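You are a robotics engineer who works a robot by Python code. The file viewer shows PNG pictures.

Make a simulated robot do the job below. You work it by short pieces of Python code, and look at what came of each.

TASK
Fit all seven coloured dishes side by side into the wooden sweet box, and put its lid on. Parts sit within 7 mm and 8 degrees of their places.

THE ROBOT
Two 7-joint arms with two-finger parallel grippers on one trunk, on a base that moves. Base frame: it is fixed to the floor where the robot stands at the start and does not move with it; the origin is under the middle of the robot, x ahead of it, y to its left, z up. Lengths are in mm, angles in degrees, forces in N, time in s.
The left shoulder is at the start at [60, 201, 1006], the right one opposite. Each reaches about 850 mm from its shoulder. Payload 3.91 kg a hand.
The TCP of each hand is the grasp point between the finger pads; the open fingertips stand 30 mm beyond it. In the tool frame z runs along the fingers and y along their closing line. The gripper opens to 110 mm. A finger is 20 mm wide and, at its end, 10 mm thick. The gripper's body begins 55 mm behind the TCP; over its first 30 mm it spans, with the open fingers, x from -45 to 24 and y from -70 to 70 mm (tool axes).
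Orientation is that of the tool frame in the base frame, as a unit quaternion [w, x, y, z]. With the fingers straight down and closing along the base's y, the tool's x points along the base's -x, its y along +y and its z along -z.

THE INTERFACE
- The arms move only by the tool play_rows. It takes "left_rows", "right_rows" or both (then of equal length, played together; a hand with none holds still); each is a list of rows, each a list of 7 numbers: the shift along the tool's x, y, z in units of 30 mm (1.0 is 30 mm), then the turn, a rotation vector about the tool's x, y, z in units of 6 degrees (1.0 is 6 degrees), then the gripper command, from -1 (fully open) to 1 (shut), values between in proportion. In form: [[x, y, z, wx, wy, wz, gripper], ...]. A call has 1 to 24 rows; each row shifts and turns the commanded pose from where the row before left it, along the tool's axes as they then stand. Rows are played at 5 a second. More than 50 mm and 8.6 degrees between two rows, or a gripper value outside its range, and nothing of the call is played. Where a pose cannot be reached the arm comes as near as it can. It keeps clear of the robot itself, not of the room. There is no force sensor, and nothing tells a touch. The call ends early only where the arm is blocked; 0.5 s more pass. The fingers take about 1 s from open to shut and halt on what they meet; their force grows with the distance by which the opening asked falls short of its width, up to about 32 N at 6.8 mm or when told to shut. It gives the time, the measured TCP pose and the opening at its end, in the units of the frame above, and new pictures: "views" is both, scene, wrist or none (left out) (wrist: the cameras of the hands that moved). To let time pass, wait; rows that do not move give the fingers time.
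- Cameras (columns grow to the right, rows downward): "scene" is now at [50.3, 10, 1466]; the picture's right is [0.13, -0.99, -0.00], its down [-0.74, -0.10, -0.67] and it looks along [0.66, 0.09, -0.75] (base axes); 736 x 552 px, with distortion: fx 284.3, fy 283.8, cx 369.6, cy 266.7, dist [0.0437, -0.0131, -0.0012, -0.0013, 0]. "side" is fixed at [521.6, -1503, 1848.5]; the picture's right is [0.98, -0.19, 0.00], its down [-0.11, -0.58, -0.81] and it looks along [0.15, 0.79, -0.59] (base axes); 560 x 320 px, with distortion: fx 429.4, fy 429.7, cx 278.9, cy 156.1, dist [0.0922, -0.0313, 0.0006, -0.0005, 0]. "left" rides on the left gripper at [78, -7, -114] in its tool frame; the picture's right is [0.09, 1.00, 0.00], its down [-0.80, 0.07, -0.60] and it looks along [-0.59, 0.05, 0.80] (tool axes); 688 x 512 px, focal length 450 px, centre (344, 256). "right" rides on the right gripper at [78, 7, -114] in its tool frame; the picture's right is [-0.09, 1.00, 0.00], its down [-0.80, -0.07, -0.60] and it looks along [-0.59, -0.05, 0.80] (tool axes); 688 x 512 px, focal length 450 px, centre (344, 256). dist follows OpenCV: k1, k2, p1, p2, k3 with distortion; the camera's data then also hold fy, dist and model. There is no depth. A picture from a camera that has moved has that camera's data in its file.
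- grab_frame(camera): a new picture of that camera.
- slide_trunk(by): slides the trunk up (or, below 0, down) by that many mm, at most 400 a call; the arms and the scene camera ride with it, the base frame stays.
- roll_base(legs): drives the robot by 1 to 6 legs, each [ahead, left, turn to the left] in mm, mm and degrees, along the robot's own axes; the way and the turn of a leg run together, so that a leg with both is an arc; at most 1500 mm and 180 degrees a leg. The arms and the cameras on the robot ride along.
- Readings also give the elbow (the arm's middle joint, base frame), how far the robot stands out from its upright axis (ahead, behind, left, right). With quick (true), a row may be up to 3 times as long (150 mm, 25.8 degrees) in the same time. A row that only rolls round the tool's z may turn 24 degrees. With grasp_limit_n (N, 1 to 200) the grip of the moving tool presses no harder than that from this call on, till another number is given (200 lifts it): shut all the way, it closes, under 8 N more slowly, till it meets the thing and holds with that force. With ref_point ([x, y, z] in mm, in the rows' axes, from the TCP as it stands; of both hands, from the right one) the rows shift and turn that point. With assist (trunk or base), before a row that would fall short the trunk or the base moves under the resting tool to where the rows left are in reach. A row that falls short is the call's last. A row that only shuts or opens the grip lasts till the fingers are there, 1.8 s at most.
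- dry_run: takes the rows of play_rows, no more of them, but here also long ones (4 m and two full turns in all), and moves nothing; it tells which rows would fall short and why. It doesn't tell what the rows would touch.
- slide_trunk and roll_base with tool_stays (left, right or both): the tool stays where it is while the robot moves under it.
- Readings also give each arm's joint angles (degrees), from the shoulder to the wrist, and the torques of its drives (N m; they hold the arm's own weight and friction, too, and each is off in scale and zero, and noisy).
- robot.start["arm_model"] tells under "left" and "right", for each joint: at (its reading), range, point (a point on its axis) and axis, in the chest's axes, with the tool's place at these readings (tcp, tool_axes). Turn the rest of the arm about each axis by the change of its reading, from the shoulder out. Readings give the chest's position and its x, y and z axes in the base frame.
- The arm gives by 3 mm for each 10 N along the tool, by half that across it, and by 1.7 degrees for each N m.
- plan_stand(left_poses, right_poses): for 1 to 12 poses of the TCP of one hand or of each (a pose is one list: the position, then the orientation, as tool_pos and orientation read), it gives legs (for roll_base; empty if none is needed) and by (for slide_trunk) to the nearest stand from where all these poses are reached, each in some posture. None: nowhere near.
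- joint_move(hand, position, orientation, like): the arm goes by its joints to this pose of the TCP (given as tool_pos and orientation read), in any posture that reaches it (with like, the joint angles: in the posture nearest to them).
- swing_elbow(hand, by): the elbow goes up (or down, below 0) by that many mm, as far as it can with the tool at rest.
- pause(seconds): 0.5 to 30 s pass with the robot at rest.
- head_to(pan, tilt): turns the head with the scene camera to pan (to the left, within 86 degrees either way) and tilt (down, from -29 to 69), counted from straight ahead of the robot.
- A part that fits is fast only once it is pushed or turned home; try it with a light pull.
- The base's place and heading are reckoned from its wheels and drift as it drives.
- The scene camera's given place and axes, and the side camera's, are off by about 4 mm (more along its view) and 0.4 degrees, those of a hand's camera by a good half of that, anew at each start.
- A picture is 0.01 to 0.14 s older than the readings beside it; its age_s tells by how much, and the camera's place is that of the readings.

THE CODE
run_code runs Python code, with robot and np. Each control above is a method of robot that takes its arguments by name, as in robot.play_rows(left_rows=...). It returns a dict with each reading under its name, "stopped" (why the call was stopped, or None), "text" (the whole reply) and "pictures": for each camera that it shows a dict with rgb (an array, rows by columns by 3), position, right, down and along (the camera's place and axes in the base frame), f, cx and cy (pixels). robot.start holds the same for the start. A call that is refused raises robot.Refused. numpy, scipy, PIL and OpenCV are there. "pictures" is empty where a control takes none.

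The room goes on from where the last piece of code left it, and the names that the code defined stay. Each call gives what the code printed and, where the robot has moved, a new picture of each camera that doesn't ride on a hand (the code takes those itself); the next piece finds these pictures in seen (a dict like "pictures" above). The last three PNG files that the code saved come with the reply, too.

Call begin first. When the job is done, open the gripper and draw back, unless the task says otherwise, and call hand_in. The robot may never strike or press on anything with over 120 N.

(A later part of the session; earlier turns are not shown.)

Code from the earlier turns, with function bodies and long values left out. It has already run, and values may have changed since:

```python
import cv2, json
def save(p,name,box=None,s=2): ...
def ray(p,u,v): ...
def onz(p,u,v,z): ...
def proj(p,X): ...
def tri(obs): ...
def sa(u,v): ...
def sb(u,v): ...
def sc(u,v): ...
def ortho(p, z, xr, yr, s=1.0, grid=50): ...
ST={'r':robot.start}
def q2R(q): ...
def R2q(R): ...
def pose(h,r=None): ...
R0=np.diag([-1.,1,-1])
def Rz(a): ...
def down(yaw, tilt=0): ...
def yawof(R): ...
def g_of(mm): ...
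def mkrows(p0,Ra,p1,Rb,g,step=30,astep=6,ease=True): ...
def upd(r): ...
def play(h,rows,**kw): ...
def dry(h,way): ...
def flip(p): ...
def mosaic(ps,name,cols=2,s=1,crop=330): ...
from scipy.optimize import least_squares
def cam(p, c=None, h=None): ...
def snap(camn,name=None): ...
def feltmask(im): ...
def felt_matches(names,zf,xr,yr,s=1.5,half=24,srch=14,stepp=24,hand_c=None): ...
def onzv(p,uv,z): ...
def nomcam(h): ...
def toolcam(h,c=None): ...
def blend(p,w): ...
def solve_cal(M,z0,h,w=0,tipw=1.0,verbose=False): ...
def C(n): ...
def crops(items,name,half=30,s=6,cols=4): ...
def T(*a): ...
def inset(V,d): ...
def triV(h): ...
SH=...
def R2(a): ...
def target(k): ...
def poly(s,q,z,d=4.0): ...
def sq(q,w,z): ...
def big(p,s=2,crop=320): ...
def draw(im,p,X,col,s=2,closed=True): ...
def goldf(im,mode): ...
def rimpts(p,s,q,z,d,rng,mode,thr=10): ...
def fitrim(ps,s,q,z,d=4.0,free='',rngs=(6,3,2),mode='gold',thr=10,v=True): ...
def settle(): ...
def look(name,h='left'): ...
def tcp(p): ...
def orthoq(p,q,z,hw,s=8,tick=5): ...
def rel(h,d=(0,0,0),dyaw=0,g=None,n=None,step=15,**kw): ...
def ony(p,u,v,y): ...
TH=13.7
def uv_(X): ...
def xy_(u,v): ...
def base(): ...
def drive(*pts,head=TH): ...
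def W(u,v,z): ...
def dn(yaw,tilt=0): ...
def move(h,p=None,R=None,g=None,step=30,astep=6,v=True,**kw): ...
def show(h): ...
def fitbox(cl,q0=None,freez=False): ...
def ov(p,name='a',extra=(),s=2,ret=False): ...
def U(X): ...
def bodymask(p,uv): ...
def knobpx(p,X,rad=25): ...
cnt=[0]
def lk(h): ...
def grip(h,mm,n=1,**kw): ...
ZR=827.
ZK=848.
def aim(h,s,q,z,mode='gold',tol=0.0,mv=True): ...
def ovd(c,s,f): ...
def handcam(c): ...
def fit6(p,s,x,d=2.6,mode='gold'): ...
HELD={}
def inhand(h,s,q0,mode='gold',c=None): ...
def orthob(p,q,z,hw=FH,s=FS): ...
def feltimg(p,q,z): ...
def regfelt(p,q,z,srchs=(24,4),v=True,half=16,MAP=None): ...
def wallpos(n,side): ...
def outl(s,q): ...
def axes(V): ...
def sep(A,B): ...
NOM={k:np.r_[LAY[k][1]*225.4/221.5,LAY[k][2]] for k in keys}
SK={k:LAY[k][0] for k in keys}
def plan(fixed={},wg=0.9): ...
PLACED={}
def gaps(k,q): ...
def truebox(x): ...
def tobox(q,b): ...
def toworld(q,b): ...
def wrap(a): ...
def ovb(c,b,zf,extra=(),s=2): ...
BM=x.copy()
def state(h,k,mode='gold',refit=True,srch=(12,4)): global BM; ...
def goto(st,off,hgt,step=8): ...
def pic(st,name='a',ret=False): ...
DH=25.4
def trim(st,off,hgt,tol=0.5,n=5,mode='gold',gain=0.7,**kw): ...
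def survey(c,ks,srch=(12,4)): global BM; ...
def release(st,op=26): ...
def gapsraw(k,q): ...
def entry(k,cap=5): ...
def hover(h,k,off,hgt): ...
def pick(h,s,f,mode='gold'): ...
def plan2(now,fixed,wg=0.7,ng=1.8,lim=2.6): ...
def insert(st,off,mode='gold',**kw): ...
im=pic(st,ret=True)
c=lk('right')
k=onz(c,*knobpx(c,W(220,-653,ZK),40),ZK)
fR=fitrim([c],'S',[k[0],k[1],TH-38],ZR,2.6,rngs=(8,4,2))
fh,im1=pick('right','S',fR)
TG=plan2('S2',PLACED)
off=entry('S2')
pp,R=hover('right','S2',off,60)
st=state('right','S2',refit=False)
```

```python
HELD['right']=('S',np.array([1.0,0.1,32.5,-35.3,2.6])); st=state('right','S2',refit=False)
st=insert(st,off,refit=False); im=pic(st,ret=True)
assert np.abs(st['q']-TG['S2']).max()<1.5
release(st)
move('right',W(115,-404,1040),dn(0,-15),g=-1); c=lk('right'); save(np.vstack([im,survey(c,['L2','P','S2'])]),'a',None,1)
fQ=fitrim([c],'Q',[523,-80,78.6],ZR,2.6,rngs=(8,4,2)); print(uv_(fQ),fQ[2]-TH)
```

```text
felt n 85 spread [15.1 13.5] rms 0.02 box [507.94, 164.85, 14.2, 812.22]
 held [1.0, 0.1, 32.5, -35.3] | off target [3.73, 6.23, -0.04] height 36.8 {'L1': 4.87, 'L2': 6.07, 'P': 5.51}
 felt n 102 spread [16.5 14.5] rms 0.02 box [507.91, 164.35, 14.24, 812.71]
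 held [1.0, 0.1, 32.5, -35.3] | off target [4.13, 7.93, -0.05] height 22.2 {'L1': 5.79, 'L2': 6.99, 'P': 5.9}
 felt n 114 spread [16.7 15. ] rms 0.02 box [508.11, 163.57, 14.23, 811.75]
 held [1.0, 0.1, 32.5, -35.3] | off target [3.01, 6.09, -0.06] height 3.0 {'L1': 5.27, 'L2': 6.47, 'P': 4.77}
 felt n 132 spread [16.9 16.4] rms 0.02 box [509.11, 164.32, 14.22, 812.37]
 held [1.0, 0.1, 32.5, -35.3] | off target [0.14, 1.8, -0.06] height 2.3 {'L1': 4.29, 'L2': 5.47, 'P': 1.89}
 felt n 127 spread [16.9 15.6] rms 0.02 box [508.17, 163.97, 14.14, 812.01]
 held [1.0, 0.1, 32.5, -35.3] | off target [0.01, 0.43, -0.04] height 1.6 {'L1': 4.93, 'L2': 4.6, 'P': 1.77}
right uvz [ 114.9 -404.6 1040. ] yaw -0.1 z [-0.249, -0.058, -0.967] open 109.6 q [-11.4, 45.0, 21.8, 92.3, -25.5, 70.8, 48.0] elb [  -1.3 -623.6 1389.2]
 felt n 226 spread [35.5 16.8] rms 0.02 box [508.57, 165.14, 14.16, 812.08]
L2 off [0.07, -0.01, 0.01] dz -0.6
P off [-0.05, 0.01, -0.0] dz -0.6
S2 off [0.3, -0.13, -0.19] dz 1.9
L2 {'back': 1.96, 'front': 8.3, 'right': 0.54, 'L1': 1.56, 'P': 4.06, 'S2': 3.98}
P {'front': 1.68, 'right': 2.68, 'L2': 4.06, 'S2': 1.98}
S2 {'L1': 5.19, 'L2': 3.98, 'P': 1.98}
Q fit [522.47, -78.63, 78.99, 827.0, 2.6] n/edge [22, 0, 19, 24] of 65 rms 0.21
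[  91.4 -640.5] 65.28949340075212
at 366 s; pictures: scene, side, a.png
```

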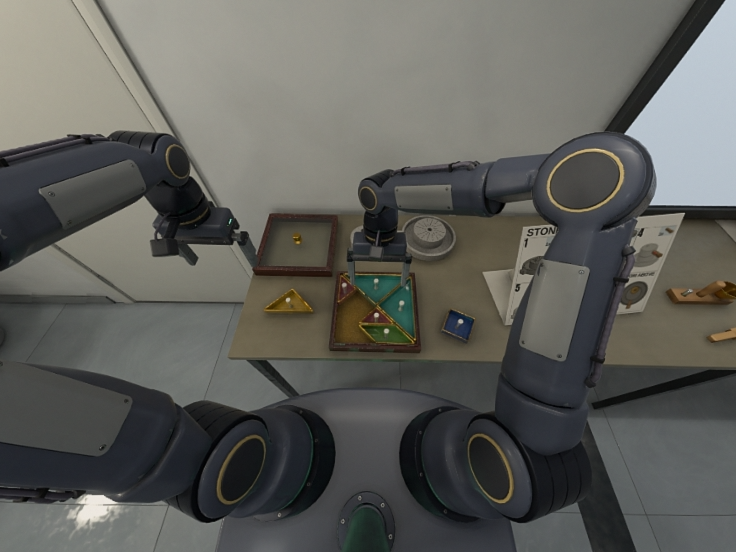

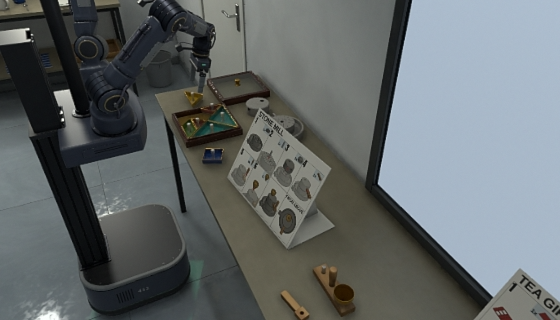

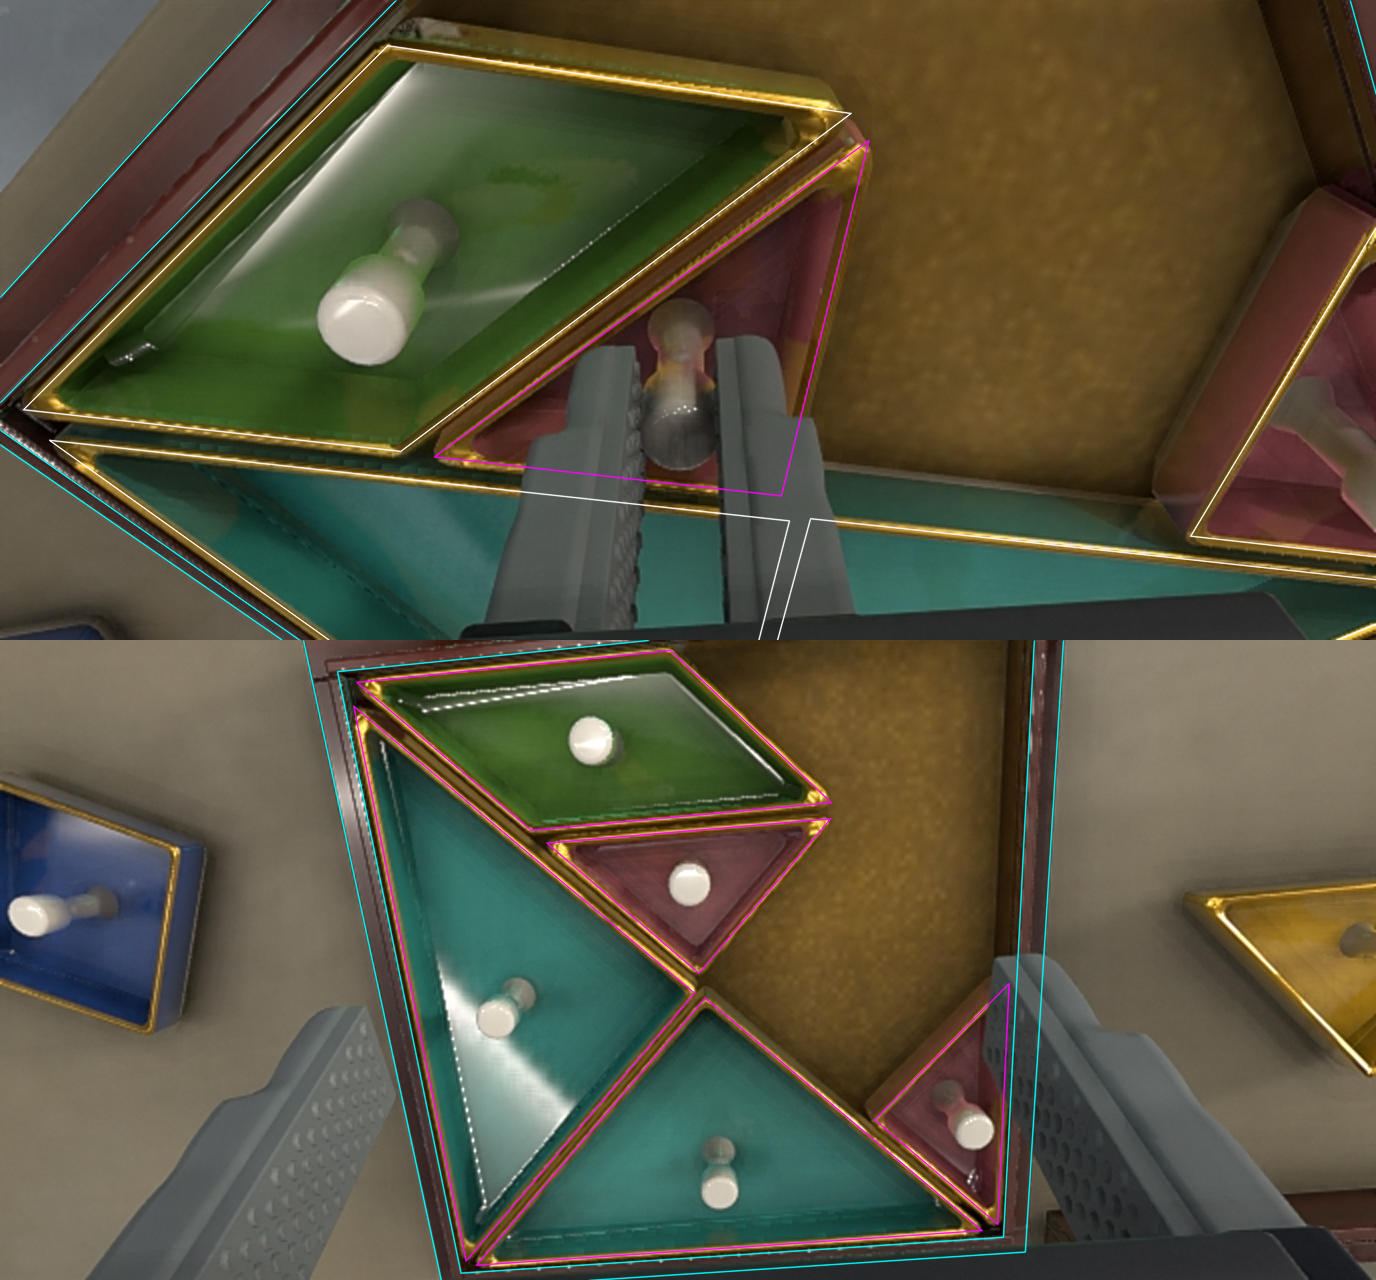

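```python
move('right',W(60,-650,1150),dn(0))
move('left',W(135,-130,1020),dn(-75),astep=5); c=lk('left')
k=onz(c,*knobpx(c,W(147,-143,ZK),40),ZK); print(U(k))
fM=fitrim([c],'M',[k[0],k[1],14.3],ZR,2.6,rngs=(6,3,2),mode='lum'); print(uv_(fM),fM[2]-TH)
im0=ovd(c,'M',fM)
fh,im1=pick('left','M',fM,'lum'); save(np.vstack([im0,im1]),'a',None,1)
```

```text
right uvz [  61.7 -650.6 1151. ] yaw 0.1 z [-0.001, -0.006, -1.0] open 109.6 q [12.5, 1.0, 15.1, 111.6, -22.0, 70.0, 11.9] elb [-227.5 -710.  1462.3]
left uvz [ 132.6 -128.8 1020.9] yaw -74.9 z [-0.005, -0.001, -1.0] open 110.2 q [-2.5, 26.0, -7.4, 106.9, -22.8, 48.3, -64.7] elb [ -98.6  -86.8 1436.3]
[ 143.  -141.9  848. ]
M fit [454.99, 417.52, 14.15, 827.0, 2.6] n/edge [30, 46, 35] of 111 rms 0.11
[ 143.3 -142.5] 0.44960288670467996
M fit [454.58, 417.16, 14.16, 827.0, 2.6] n/edge [30, 45, 35] of 110 rms 0.12
 knob-centroid [-0.5  0.6] z free 826.6 delta [  14.   -11.7 -120.7] tcp z 1020.7
M fit [455.27, 416.12, 13.94, 827.0, 2.6] n/edge [28, 27, 22] of 77 rms 0.21
 knob-centroid [-1.5  1.9] z free 826.0 delta [  0.3  -0.  -37.6] tcp z 900.6
M fit [455.65, 416.22, 13.75, 827.0, 2.6] n/edge [30, 21, 19] of 70 rms 0.23
 knob-centroid [-3.5  4.8] z free 826.3 delta [-0.3  0.3 -0.1] tcp z 863.1
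opening 13.1
M fit [-0.1, 0.36, 75.84, -37.73, 2.6] n/edge [30, 47, 11] of 88 rms 0.33
 6dof [-0.11, 0.32, 75.77, -37.9, -0.2, -0.49]
at 381 s; pictures: scene, side, a.png
```

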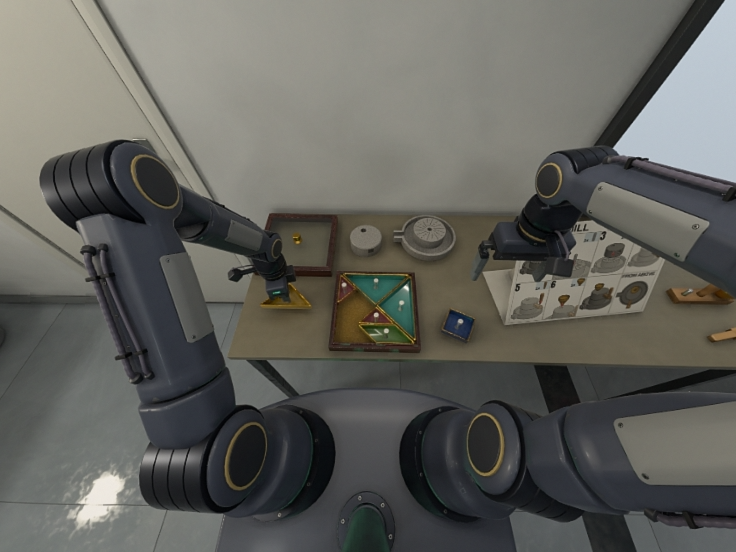

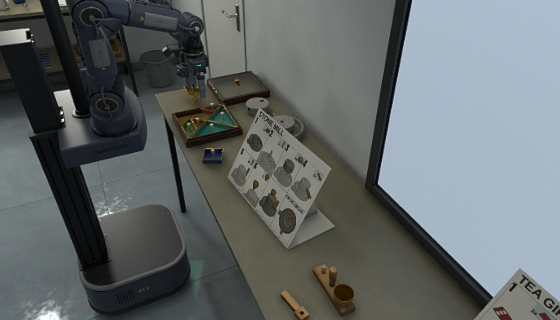

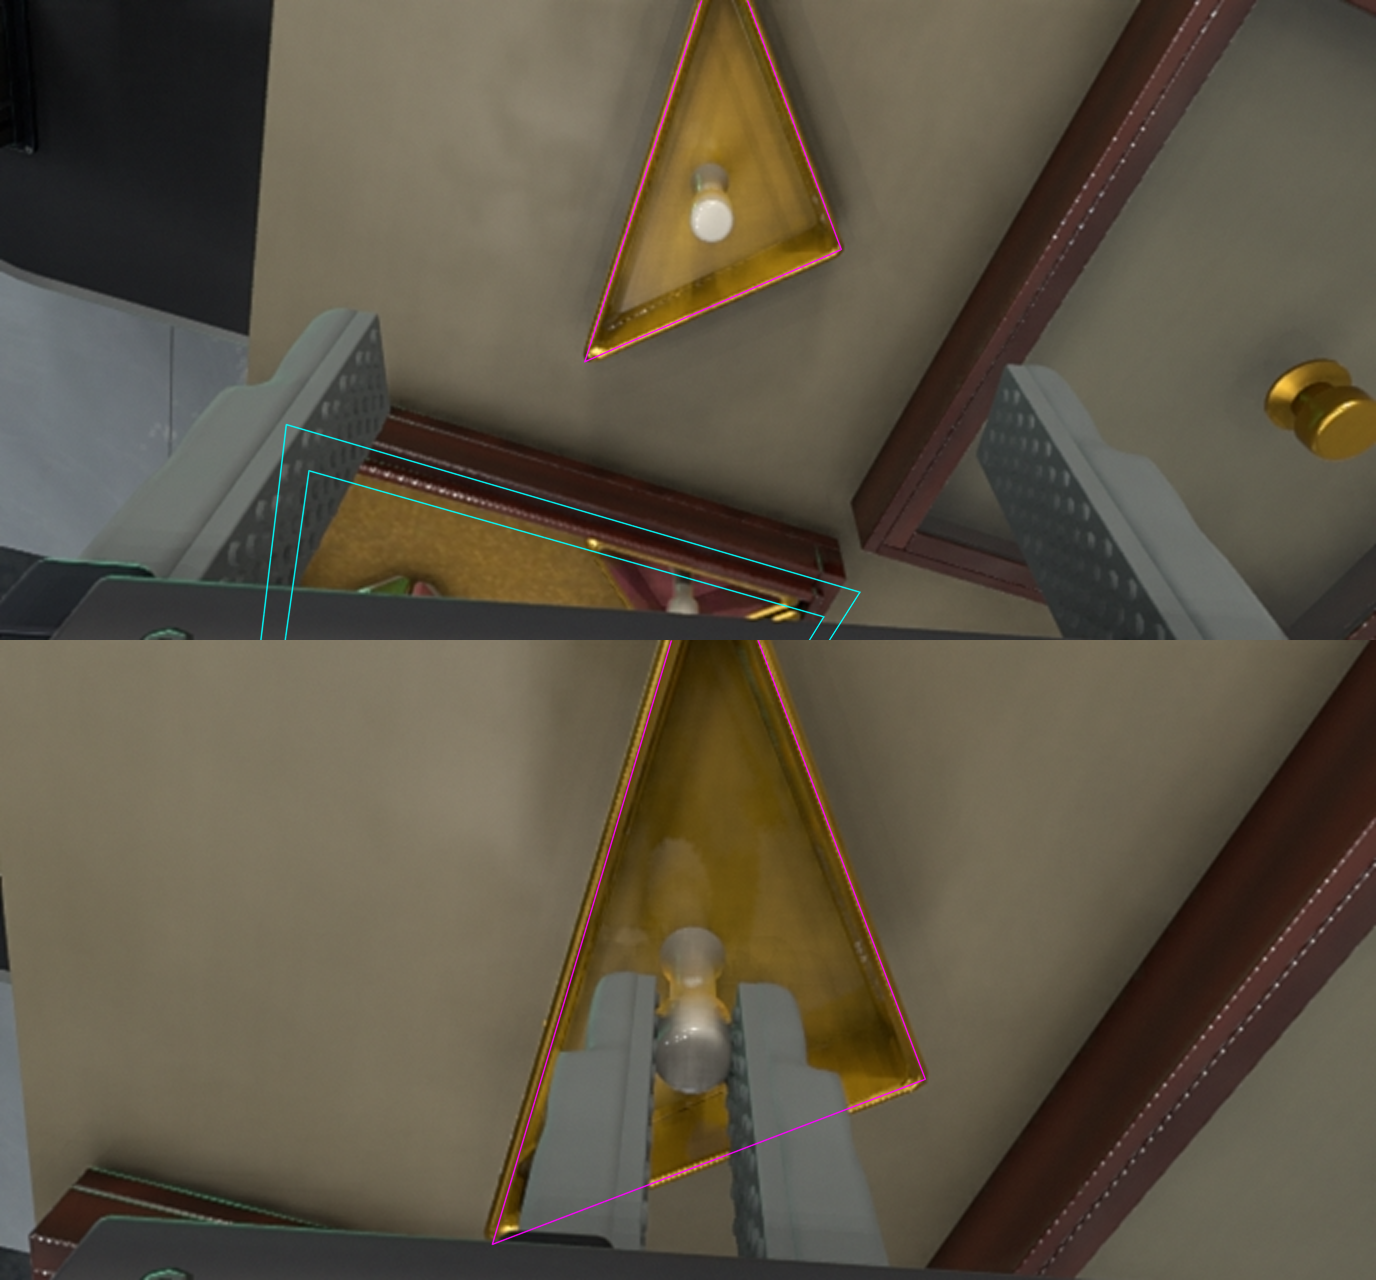

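```python
cM=C('k%d'%cnt[0]); pM=handcam(cM)
for mode in('lum','gold'):
    for z in(-36.3,): f=fitrim([pM],'M',[0,0,75.8],z,2.6,rngs=(2,1.5),mode=mode)
f=fitrim([pM],'M',[0,0,75.8],-36.3,2.6,rngs=(2,1.5),mode='lum')
im=orthoq(pM,f,-36.3,85,6,0); V=inset(SH['M'],2.6); 
for v in [V,inset(SH['M'],1.25)]: cv2.polylines(im,[np.int32(np.c_[(85-v[:,1])*6,(85-v[:,0])*6]*16)],True,(255,0,255),1,cv2.LINE_AA,4)
save(im[150:700],'b',None,1)
def regrim(c,b,zf,ks=None,rngs=(3,1.5),excl=None):
    x=np.r_[b[:3],zf].astype(float); ks=ks or [k for k in PLACED if k!='M']
    for rng in rngs:
        O=[]
        for k in ks:
            o=rimpts(c,SK[k],toworld(PLACED[k],x[:3]),x[3]+DH,2.6,rng,'gold',14)
            if excl is not None: o=[a for a in o if cv2.pointPolygonTest(excl.astype(np.float32),(float(a[1][0]),float(a[1][1])),True)<-6]
            if len(o): O.append((k,np.array([a[0] for a in o]),np.array([a[1] for a in o])))
        def f(y):
            out=[]
            for k,i,uv in O:
                V=poly(SK[k],toworld(PLACED[k],y[:3]),0,2.6)[:,:2]; out.append(((onzv(c,uv,y[3]+DH)[:,:2]-V[i])*axes(V)[i]).sum(1))
            return np.concatenate(out+[[(y[3]-zf)*0.3]])
        r=least_squares(f,x,loss='cauchy',f_scale=0.3); x=r.x
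    print(' rims n',(np.abs(r.fun)<0.7).sum(),'of',len(r.fun),'rms %.2f'%np.sqrt(np.median(r.fun**2)),'box',np.round(x,2).tolist()); return x
HELD['left']=('M',f)
move('left',W(130,-150,980),step=25,v=False)
TG=plan2('M',PLACED,wg=0.5); off=entry('M')
pp,R=hover('left','M',off,60); print(U(pp),yawof(R)-TH)
move('left',[pp[0],pp[1],980],R,astep=5,step=25)
move('left',pp,R,step=20)
st=state('left','M',refit=False); goto(st,off,36,15)
st=state('left','M',refit=False); pic(st); print(st['b'],st['zf']); regrim(st['c'],st['b'],st['zf'])
```

```text
M fit [-0.54, 0.3, 75.75, -36.3, 2.6] n/edge [30, 46, 12] of 88 rms 0.42
M fit [-0.52, 0.09, 75.77, -36.3, 2.6] n/edge [30, 39, 11] of 82 rms 0.34
M fit [-0.54, 0.3, 75.75, -36.3, 2.6] n/edge [30, 46, 12] of 88 rms 0.42
gap for rest 4.38 M from nominal [-1.  1.  0.] {'front': 0.5, 'left': 0.5, 'P': 5.95, 'S1': 12.01, 'S2': 9.37}
entry [ 2. -2.] {'front': 2.5, 'left': 2.5, 'P': 3.12, 'S1': 10.92, 'S2': 6.54}
[  61.2 -327.   933.8] 59.57996712466476
left uvz [  62.6 -326.2  979.3] yaw 59.3 z [-0.004, -0.001, -1.0] open 13.0 q [-58.0, 44.9, -40.2, 117.8, 15.8, 35.2, 69.4] elb [-116.  -294.5 1439.8]
left uvz [  62.1 -325.9  932.8] yaw 59.9 z [-0.001, 0.004, -1.0] open 13.0 q [-52.2, 51.3, -35.1, 118.6, 19.1, 26.5, 67.1] elb [ -78.5 -308.8 1416.7]
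 felt n 99 spread [14.6 14.3] rms 0.02 box [508.61, 164.15, 14.15, 812.91]
 held [-0.54, 0.3, 75.75, -36.3] | off target [3.87, 0.4, 0.32] height 58.7 {'front': 4.17, 'left': -0.28, 'P': 3.21, 'S1': 8.75, 'S2': 6.87}
 felt n 94 spread [13.4 14.5] rms 0.03 box [507.54, 163.51, 14.06, 812.24]
 held [-0.54, 0.3, 75.75, -36.3] | off target [1.14, -2.42, -0.19] height 38.1 {'front': 1.41, 'left': 2.8, 'P': 3.45, 'S1': 11.87, 'S2': 6.86}
[507.3 162.8  13.9] 812.2356851515555
 rims n 184 of 187 rms 0.12 box [507.28, 162.74, 13.92, 812.64]
at 393 s; pictures: scene, side, b.png, a.png
```

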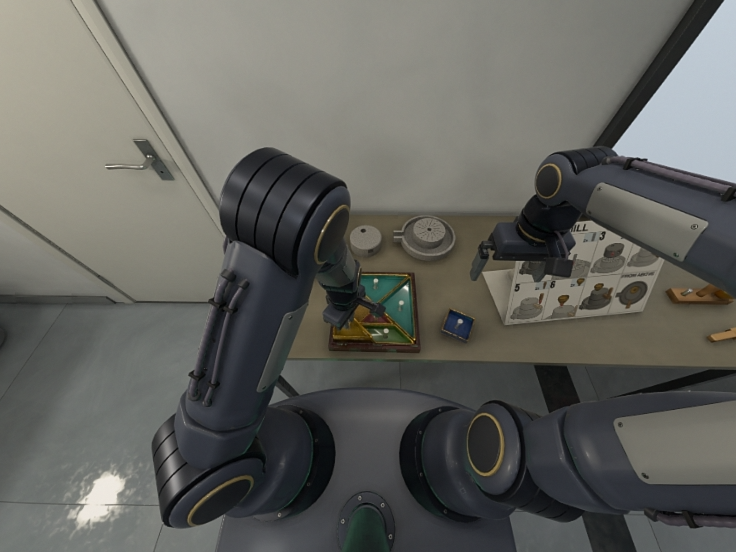

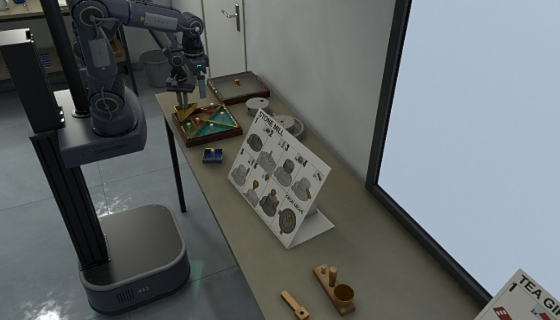

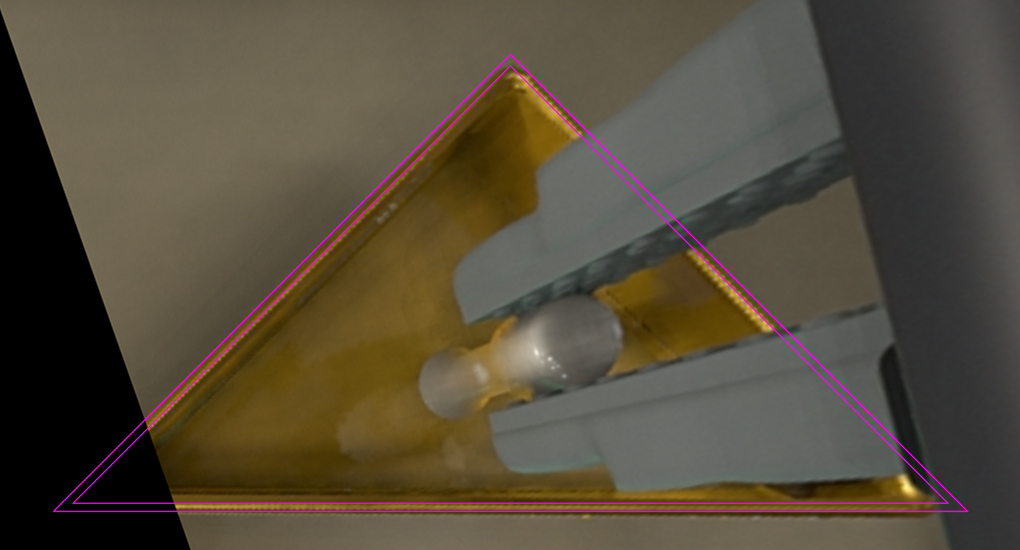

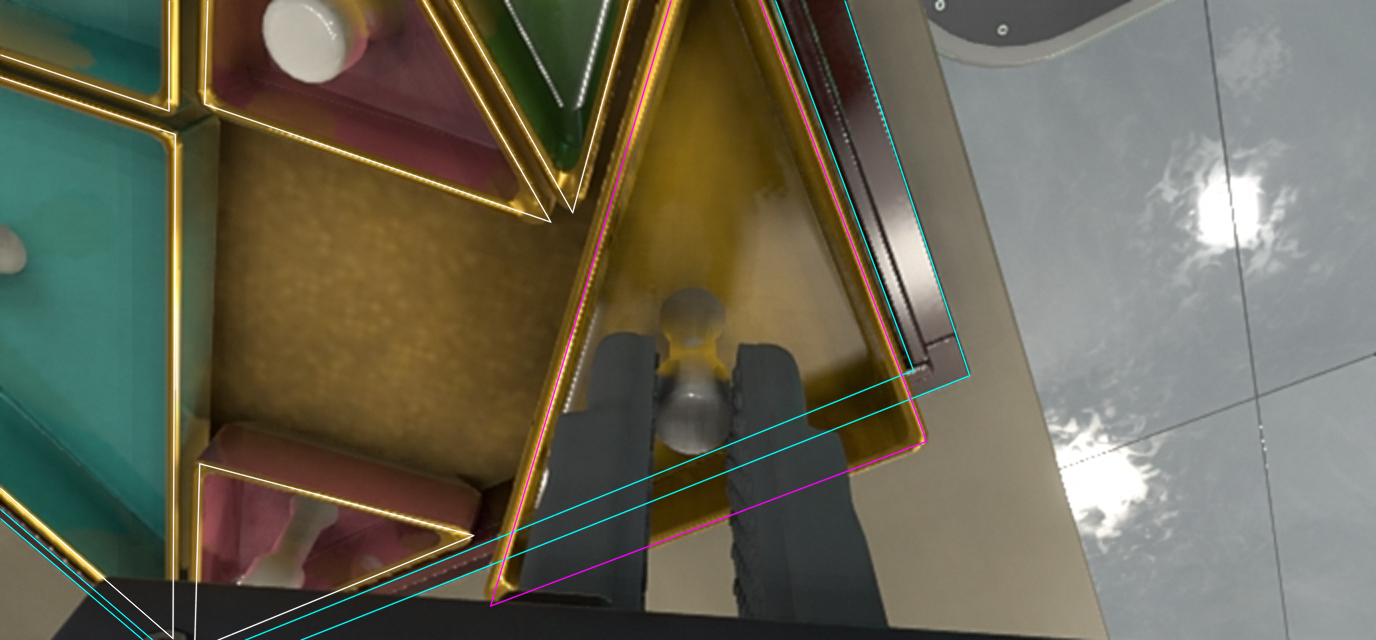

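```python
HELD['left']=('M',np.array([-0.6,-0.25,75.75,-36.5,2.6])); st=state('left','M',refit=False)
off=np.array([2.0,-2.0]); st=trim(st,off,32,tol=0.6,n=4,refit=False)
assert min(gaps('M',st['q']).values())>1.3
rel('left',[0,0,24-st['hgt']],step=3); st=state('left','M',refit=False); print(ST['r']['left_joint torques']); pic(st)
```

```text
felt n 79 spread [12.  13.7] rms 0.03 box [507.77, 164.01, 14.06, 812.98]
 held [-0.6, -0.25, 75.75, -36.5] | off target [1.65, -2.79, -0.19] height 37.9 {'front': 1.93, 'left': 3.17, 'P': 2.83, 'S1': 11.53, 'S2': 6.24}
 felt n 77 spread [11.9 13.2] rms 0.03 box [508.23, 164.33, 14.07, 813.01]
 held [-0.6, -0.25, 75.75, -36.5] | off target [1.29, -3.03, -0.09] height 30.9 {'front': 1.68, 'left': 3.48, 'P': 2.9, 'S1': 11.97, 'S2': 6.32}
 felt n 78 spread [12.1 13.1] rms 0.03 box [507.79, 164.64, 14.18, 813.23]
 held [-0.6, -0.25, 75.75, -36.5] | off target [2.93, -2.27, -0.17] height 32.2 {'front': 3.23, 'left': 2.66, 'P': 2.3, 'S1': 10.16, 'S2': 5.71}
 felt n 79 spread [12.1 13.4] rms 0.04 box [508.15, 164.21, 14.06, 812.85]
 held [-0.6, -0.25, 75.75, -36.5] | off target [1.82, -2.24, 0.41] height 31.5 {'front': 2.07, 'left': 2.24, 'P': 2.68, 'S1': 11.2, 'S2': 6.47}
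 felt n 89 spread [13.1 14. ] rms 0.03 box [507.7, 164.28, 14.08, 812.7]
 held [-0.6, -0.25, 75.75, -36.5] | off target [1.72, -1.93, -0.09] height 32.6 {'front': 2.11, 'left': 2.37, 'P': 3.38, 'S1': 11.15, 'S2': 6.8}
 felt n 77 spread [11.7 13.5] rms 0.02 box [508.14, 165.02, 14.18, 812.96]
 held [-0.6, -0.25, 75.75, -36.5] | off target [2.49, -0.58, -0.21] height 24.6 {'front': 2.73, 'left': 0.94, 'P': 3.81, 'S1': 9.92, 'S2': 7.23}
[-2.89, -13.19, 0.04, -1.75, 0.01, 0.07, -0.01]
at 400 s; pictures: scene, side, a.png
```

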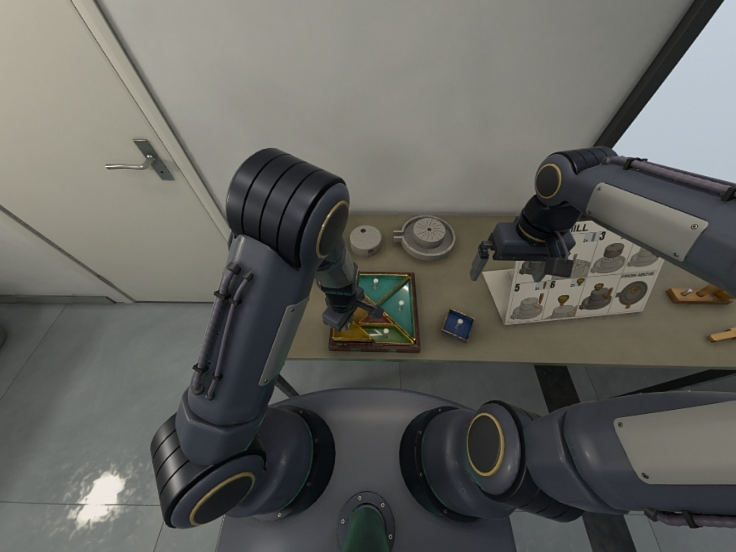

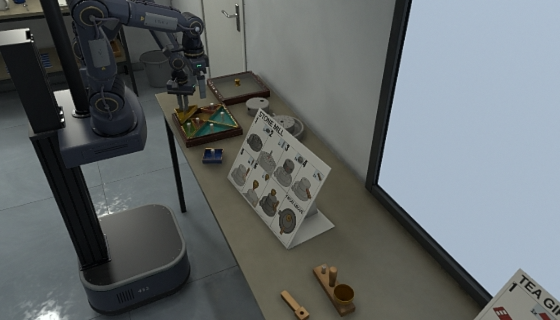

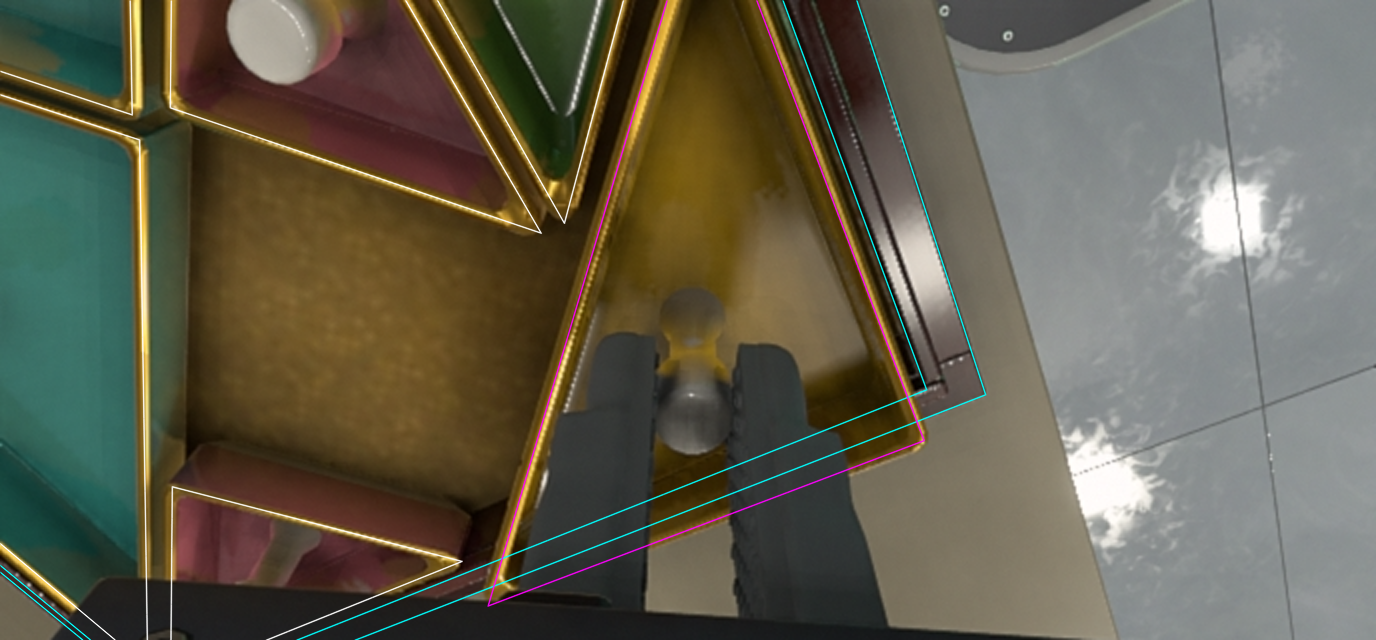

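```python
goto(st,(1.8,-1.5),14,4); st=state('left','M',refit=False); print(ST['r']['left_joint torques']); assert st['hgt']<16.5
goto(st,(1.2,-1.2),3,4); st=state('left','M',refit=False); print(ST['r']['left_joint torques']); assert st['hgt']<5.5
st=trim(st,(0.2,-0.2),2,tol=0.7,n=4,refit=False); im=pic(st,ret=True)
assert np.abs(st['q']-TG['M']).max()<1.6
release(st)
move('left',W(105,-404,1040),dn(0,-15),g=-1); c=lk('left'); save(np.vstack([im,survey(c,['L2','P','S2','M'])]),'a',None,1)
```

```text
felt n 61 spread [10.2 12.2] rms 0.02 box [508.27, 164.01, 14.16, 812.66]
 held [-0.6, -0.25, 75.75, -36.5] | off target [1.45, -2.49, -0.13] height 12.5 {'front': 1.78, 'left': 2.9, 'P': 3.18, 'S1': 11.61, 'S2': 6.6}
[-2.94, -13.72, 0.02, -1.64, 0.02, 0.06, 0.0]
 felt n 85 spread [12.5 14.1] rms 0.02 box [508.3, 164.83, 14.07, 813.17]
 held [-0.6, -0.25, 75.75, -36.5] | off target [1.39, -1.28, 0.28] height 3.6 {'front': 1.71, 'left': 1.44, 'P': 3.83, 'S1': 11.23, 'S2': 7.46}
[-2.87, -13.54, 0.1, -1.51, 0.0, 0.06, -0.02]
 felt n 74 spread [11.6 13.1] rms 0.03 box [508.07, 164.23, 13.96, 812.82]
 held [-0.6, -0.25, 75.75, -36.5] | off target [0.59, -0.8, -0.04] height 2.3 {'front': 1.04, 'left': 1.27, 'P': 4.97, 'S1': 11.76, 'S2': 8.39}
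left uvz [ 104.1 -404.5 1039.8] yaw 0.1 z [-0.249, -0.06, -0.967] open 110.0 q [-44.2, 47.6, -19.0, 89.8, 4.0, 67.3, 27.4] elb [ -62.9 -270.8 1421.5]
 felt n 63 spread [12.8 10.4] rms 0.03 box [507.81, 163.13, 14.05, 812.75]
L2 off [0.15, 0.08, 0.11] dz -0.0
P off [0.05, -0.09, 0.12] dz 0.2
S2 off [0.14, 0.14, 0.08] dz 1.9
M off [0.72, -0.64, -0.26] dz -0.5
L2 {'back': 1.74, 'front': 8.52, 'right': 0.41, 'L1': 1.44, 'P': 4.05, 'S2': 3.98}
P {'front': 1.68, 'right': 2.54, 'L2': 4.05, 'S2': 2.09, 'M': 4.97}
S2 {'L1': 4.95, 'L2': 3.98, 'P': 2.09, 'M': 8.4}
M {'front': 0.9, 'left': 0.97, 'P': 4.97, 'S1': 11.58, 'S2': 8.4}
at 411 s; pictures: scene, side, a.png
```

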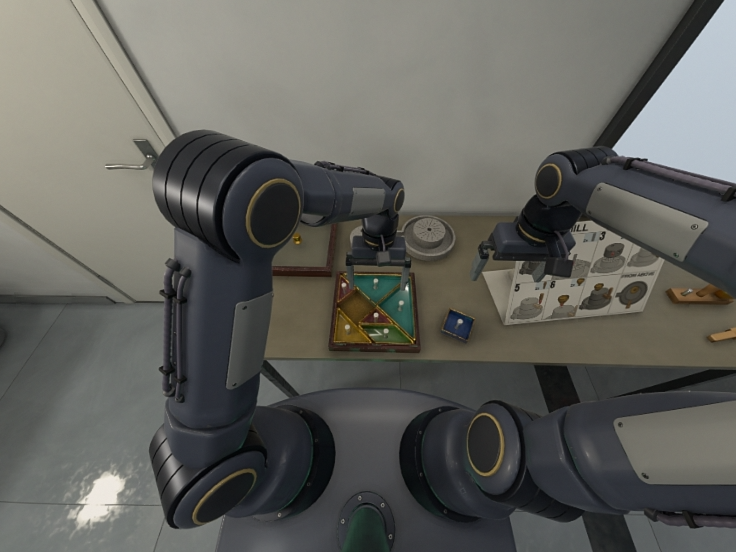

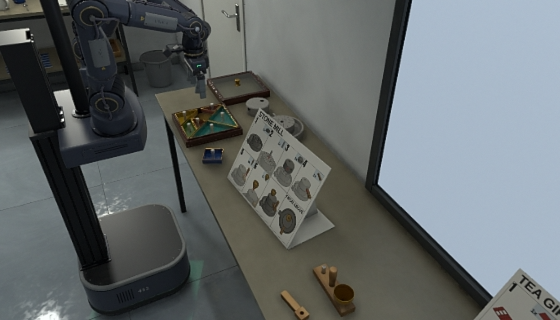

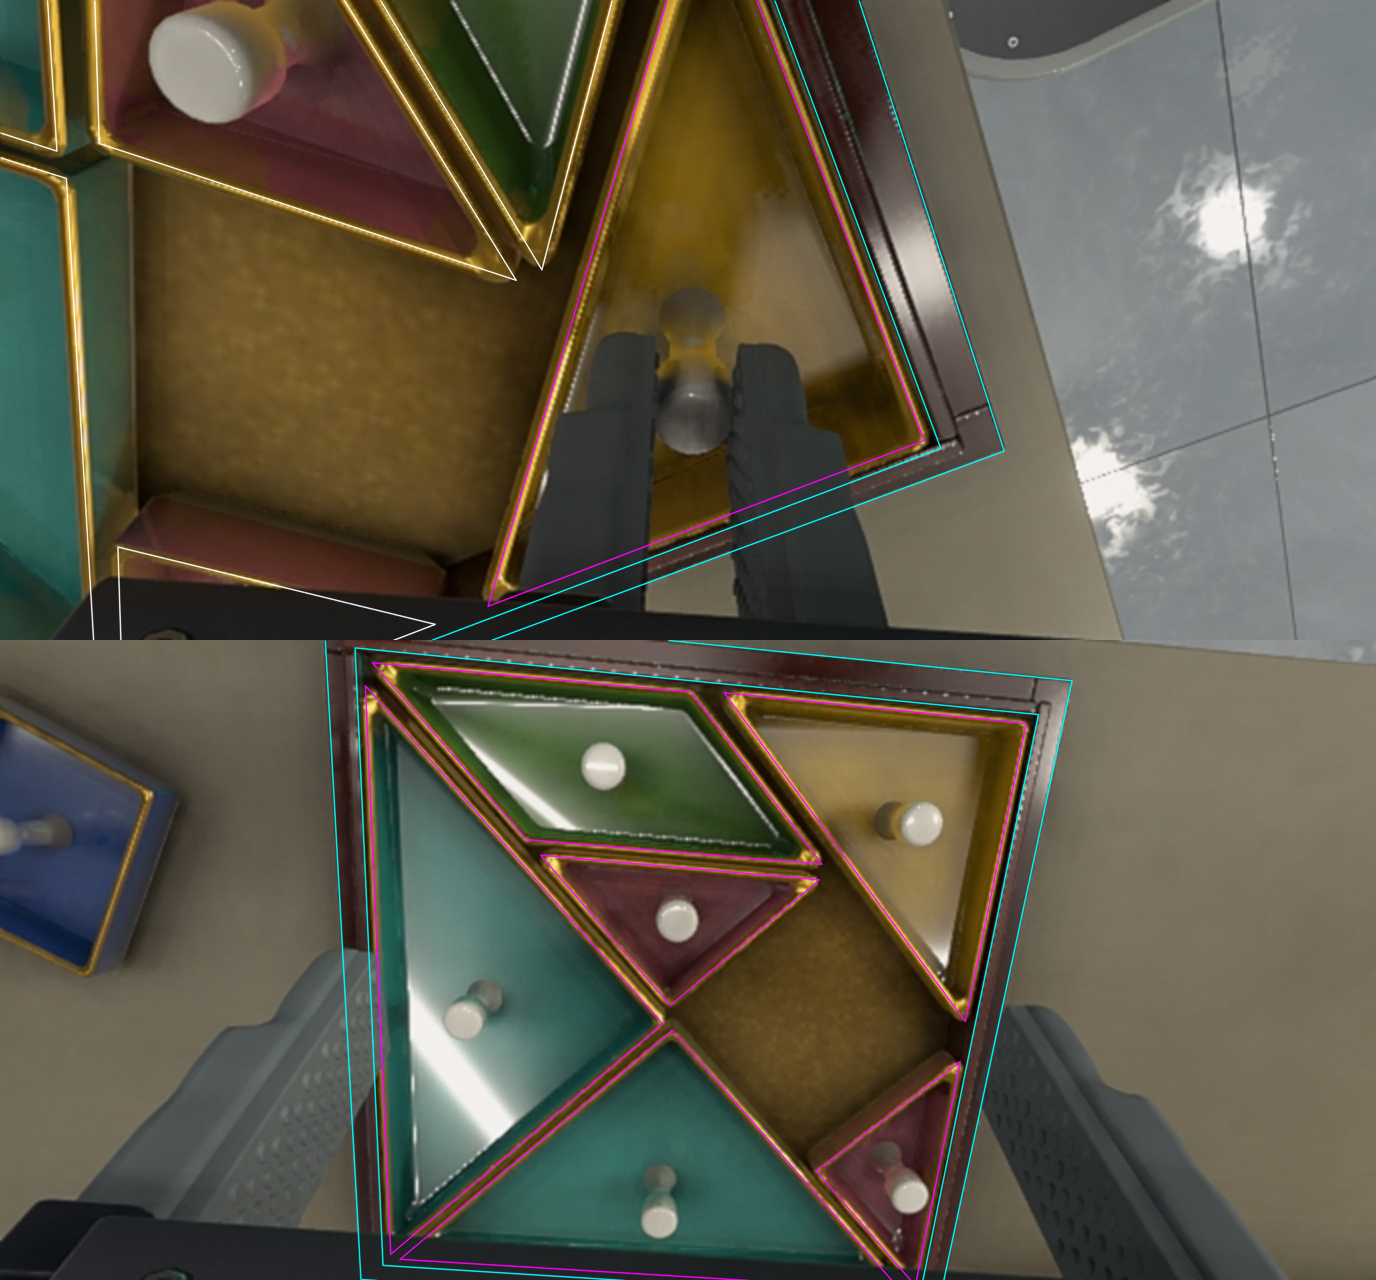

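```python
move('left',W(80,-90,1150),dn(0))
move('right',W(80,-630,1000),dn(-10))
fh,im1=pick('right','Q',fQ)
move('right',W(95,-620,980),step=20,v=False)
s,f=HELD['right']; f=f.copy(); f[2]+=90; HELD['right']=(s,f)
TG,g=plan(PLACED,0.7); print(g,TG['Q']-NOM['Q'],gaps('Q',TG['Q'])); off=np.zeros(2)
state_felt=state
def state(h,k,mode='gold',refit=False,srch=None):
    global BM
    c=lk(h); s,f=HELD[h]; hc=handcam(c)
    ex=cv2.convexHull(np.vstack([proj(hc,poly(s,f,f[3],0)),proj(hc,poly(s,f,f[3]-DH,0))]).astype(np.float32))
    x=regrim(c,truebox(BM),BM[3],rngs=(3,2,1.5),excl=ex); b=x[:3]
    BM=np.r_[b[:2]+R2(b[2])@[0.35,0.6],b[2]+0.13,x[3]]
    Rw=c['tcpR']@R0; X=c['tcp']+Rw@[f[0],f[1],f[3]]; e=Rw@np.r_[R2(f[2])[:,0],0]; a=np.degrees(np.arctan2(e[1],e[0]))
    q=tobox([X[0],X[1],a],b); q[2]=TG[k][2]+wrap(q[2]-TG[k][2]); hgt=X[2]-DH-x[3]
    print(' off target',np.round(q-TG[k],2).tolist(),'height %.1f'%hgt,gaps(k,q))
    return dict(c=c,q=q,hgt=hgt,b=b,zf=x[3],h=h,k=k)
pp,R=hover('right','Q',off,60); print(U(pp),yawof(R)-TH)
move('right',[pp[0],pp[1],980],R,astep=5,step=25)
move('right',pp,R,step=20)
st=state('right','Q'); save(np.vstack([im1,pic(st,ret=True)]),'a',None,1)
```

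```text
left uvz [  76.8  -89.4 1152.6] yaw -0.1 z [0.004, -0.002, -1.0] open 110.0 q [-30.5, 5.6, -35.6, 105.2, -17.9, 69.3, 0.1] elb [-215.3  -88.5 1468.4]
right uvz [  80.8 -629.9 1002.3] yaw -10.0 z [0.006, 0.004, -1.0] open 109.6 q [14.0, 20.9, 11.7, 120.9, -36.6, 43.2, 36.1] elb [-116.2 -727.  1433. ]
Q fit [522.26, -80.71, 78.96, 827.0, 2.6] n/edge [24, 24, 24, 24] of 96 rms 0.11
 knob-centroid [-0.6  0.4] z free 826.6 delta [  11.7  -10.1 -102.8] tcp z 1002.8
Q fit [521.53, -80.98, 79.38, 827.0, 2.6] n/edge [24, 24, 19, 16] of 83 rms 0.33
 knob-centroid [-2.6  1.2] z free 825.4 delta [ -0.5   0.1 -35.4] tcp z 897.4
Q fit [522.35, -81.61, 79.09, 827.0, 2.6] n/edge [24, 22, 17, 13] of 77 rms 0.13
 knob-centroid [-6.7  1.6] z free 826.9 delta [-0.1 -1.8 -1.1] tcp z 863.1
opening 13.0
Q fit [0.01, -0.26, 75.39, -36.35, 2.6] n/edge [24, 24, 9, 23] of 80 rms 0.12
 6dof [0.05, -0.09, 75.37, -36.31, -0.66, 0.26]
3.730207998061795 [ 0.7 -0.3  0. ] {'left': 2.42, 'L1': 3.78, 'L2': 5.14, 'P': 8.21, 'S1': 5.01, 'S2': 5.01, 'M': 3.68}
[ 134.6 -346.5  934.5] -30.167554610881528
right uvz [ 131.6 -345.1  980.2] yaw -30.1 z [0.001, 0.004, -1.0] open 13.0 q [-25.3, 51.5, 10.4, 94.8, -33.1, 50.3, 88.9] elb [   3.2 -553.4 1383.6]
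right uvz [ 136.7 -346.6  934.4] yaw -30.1 z [0.0, 0.0, -1.0] open 13.0 q [-24.8, 57.1, 7.8, 94.1, -34.9, 45.0, 89.3] elb [  21.  -537.  1361.4]
 rims n 301 of 304 rms 0.11 box [508.67, 163.27, 13.9, 812.31]
 off target [1.61, -1.62, -0.03] height 60.0 {'left': 4.04, 'L1': 1.48, 'L2': 2.88, 'P': 8.22, 'S1': 5.0, 'S2': 5.02, 'M': 5.98}
at 433 s; pictures: scene, side, a.png
```

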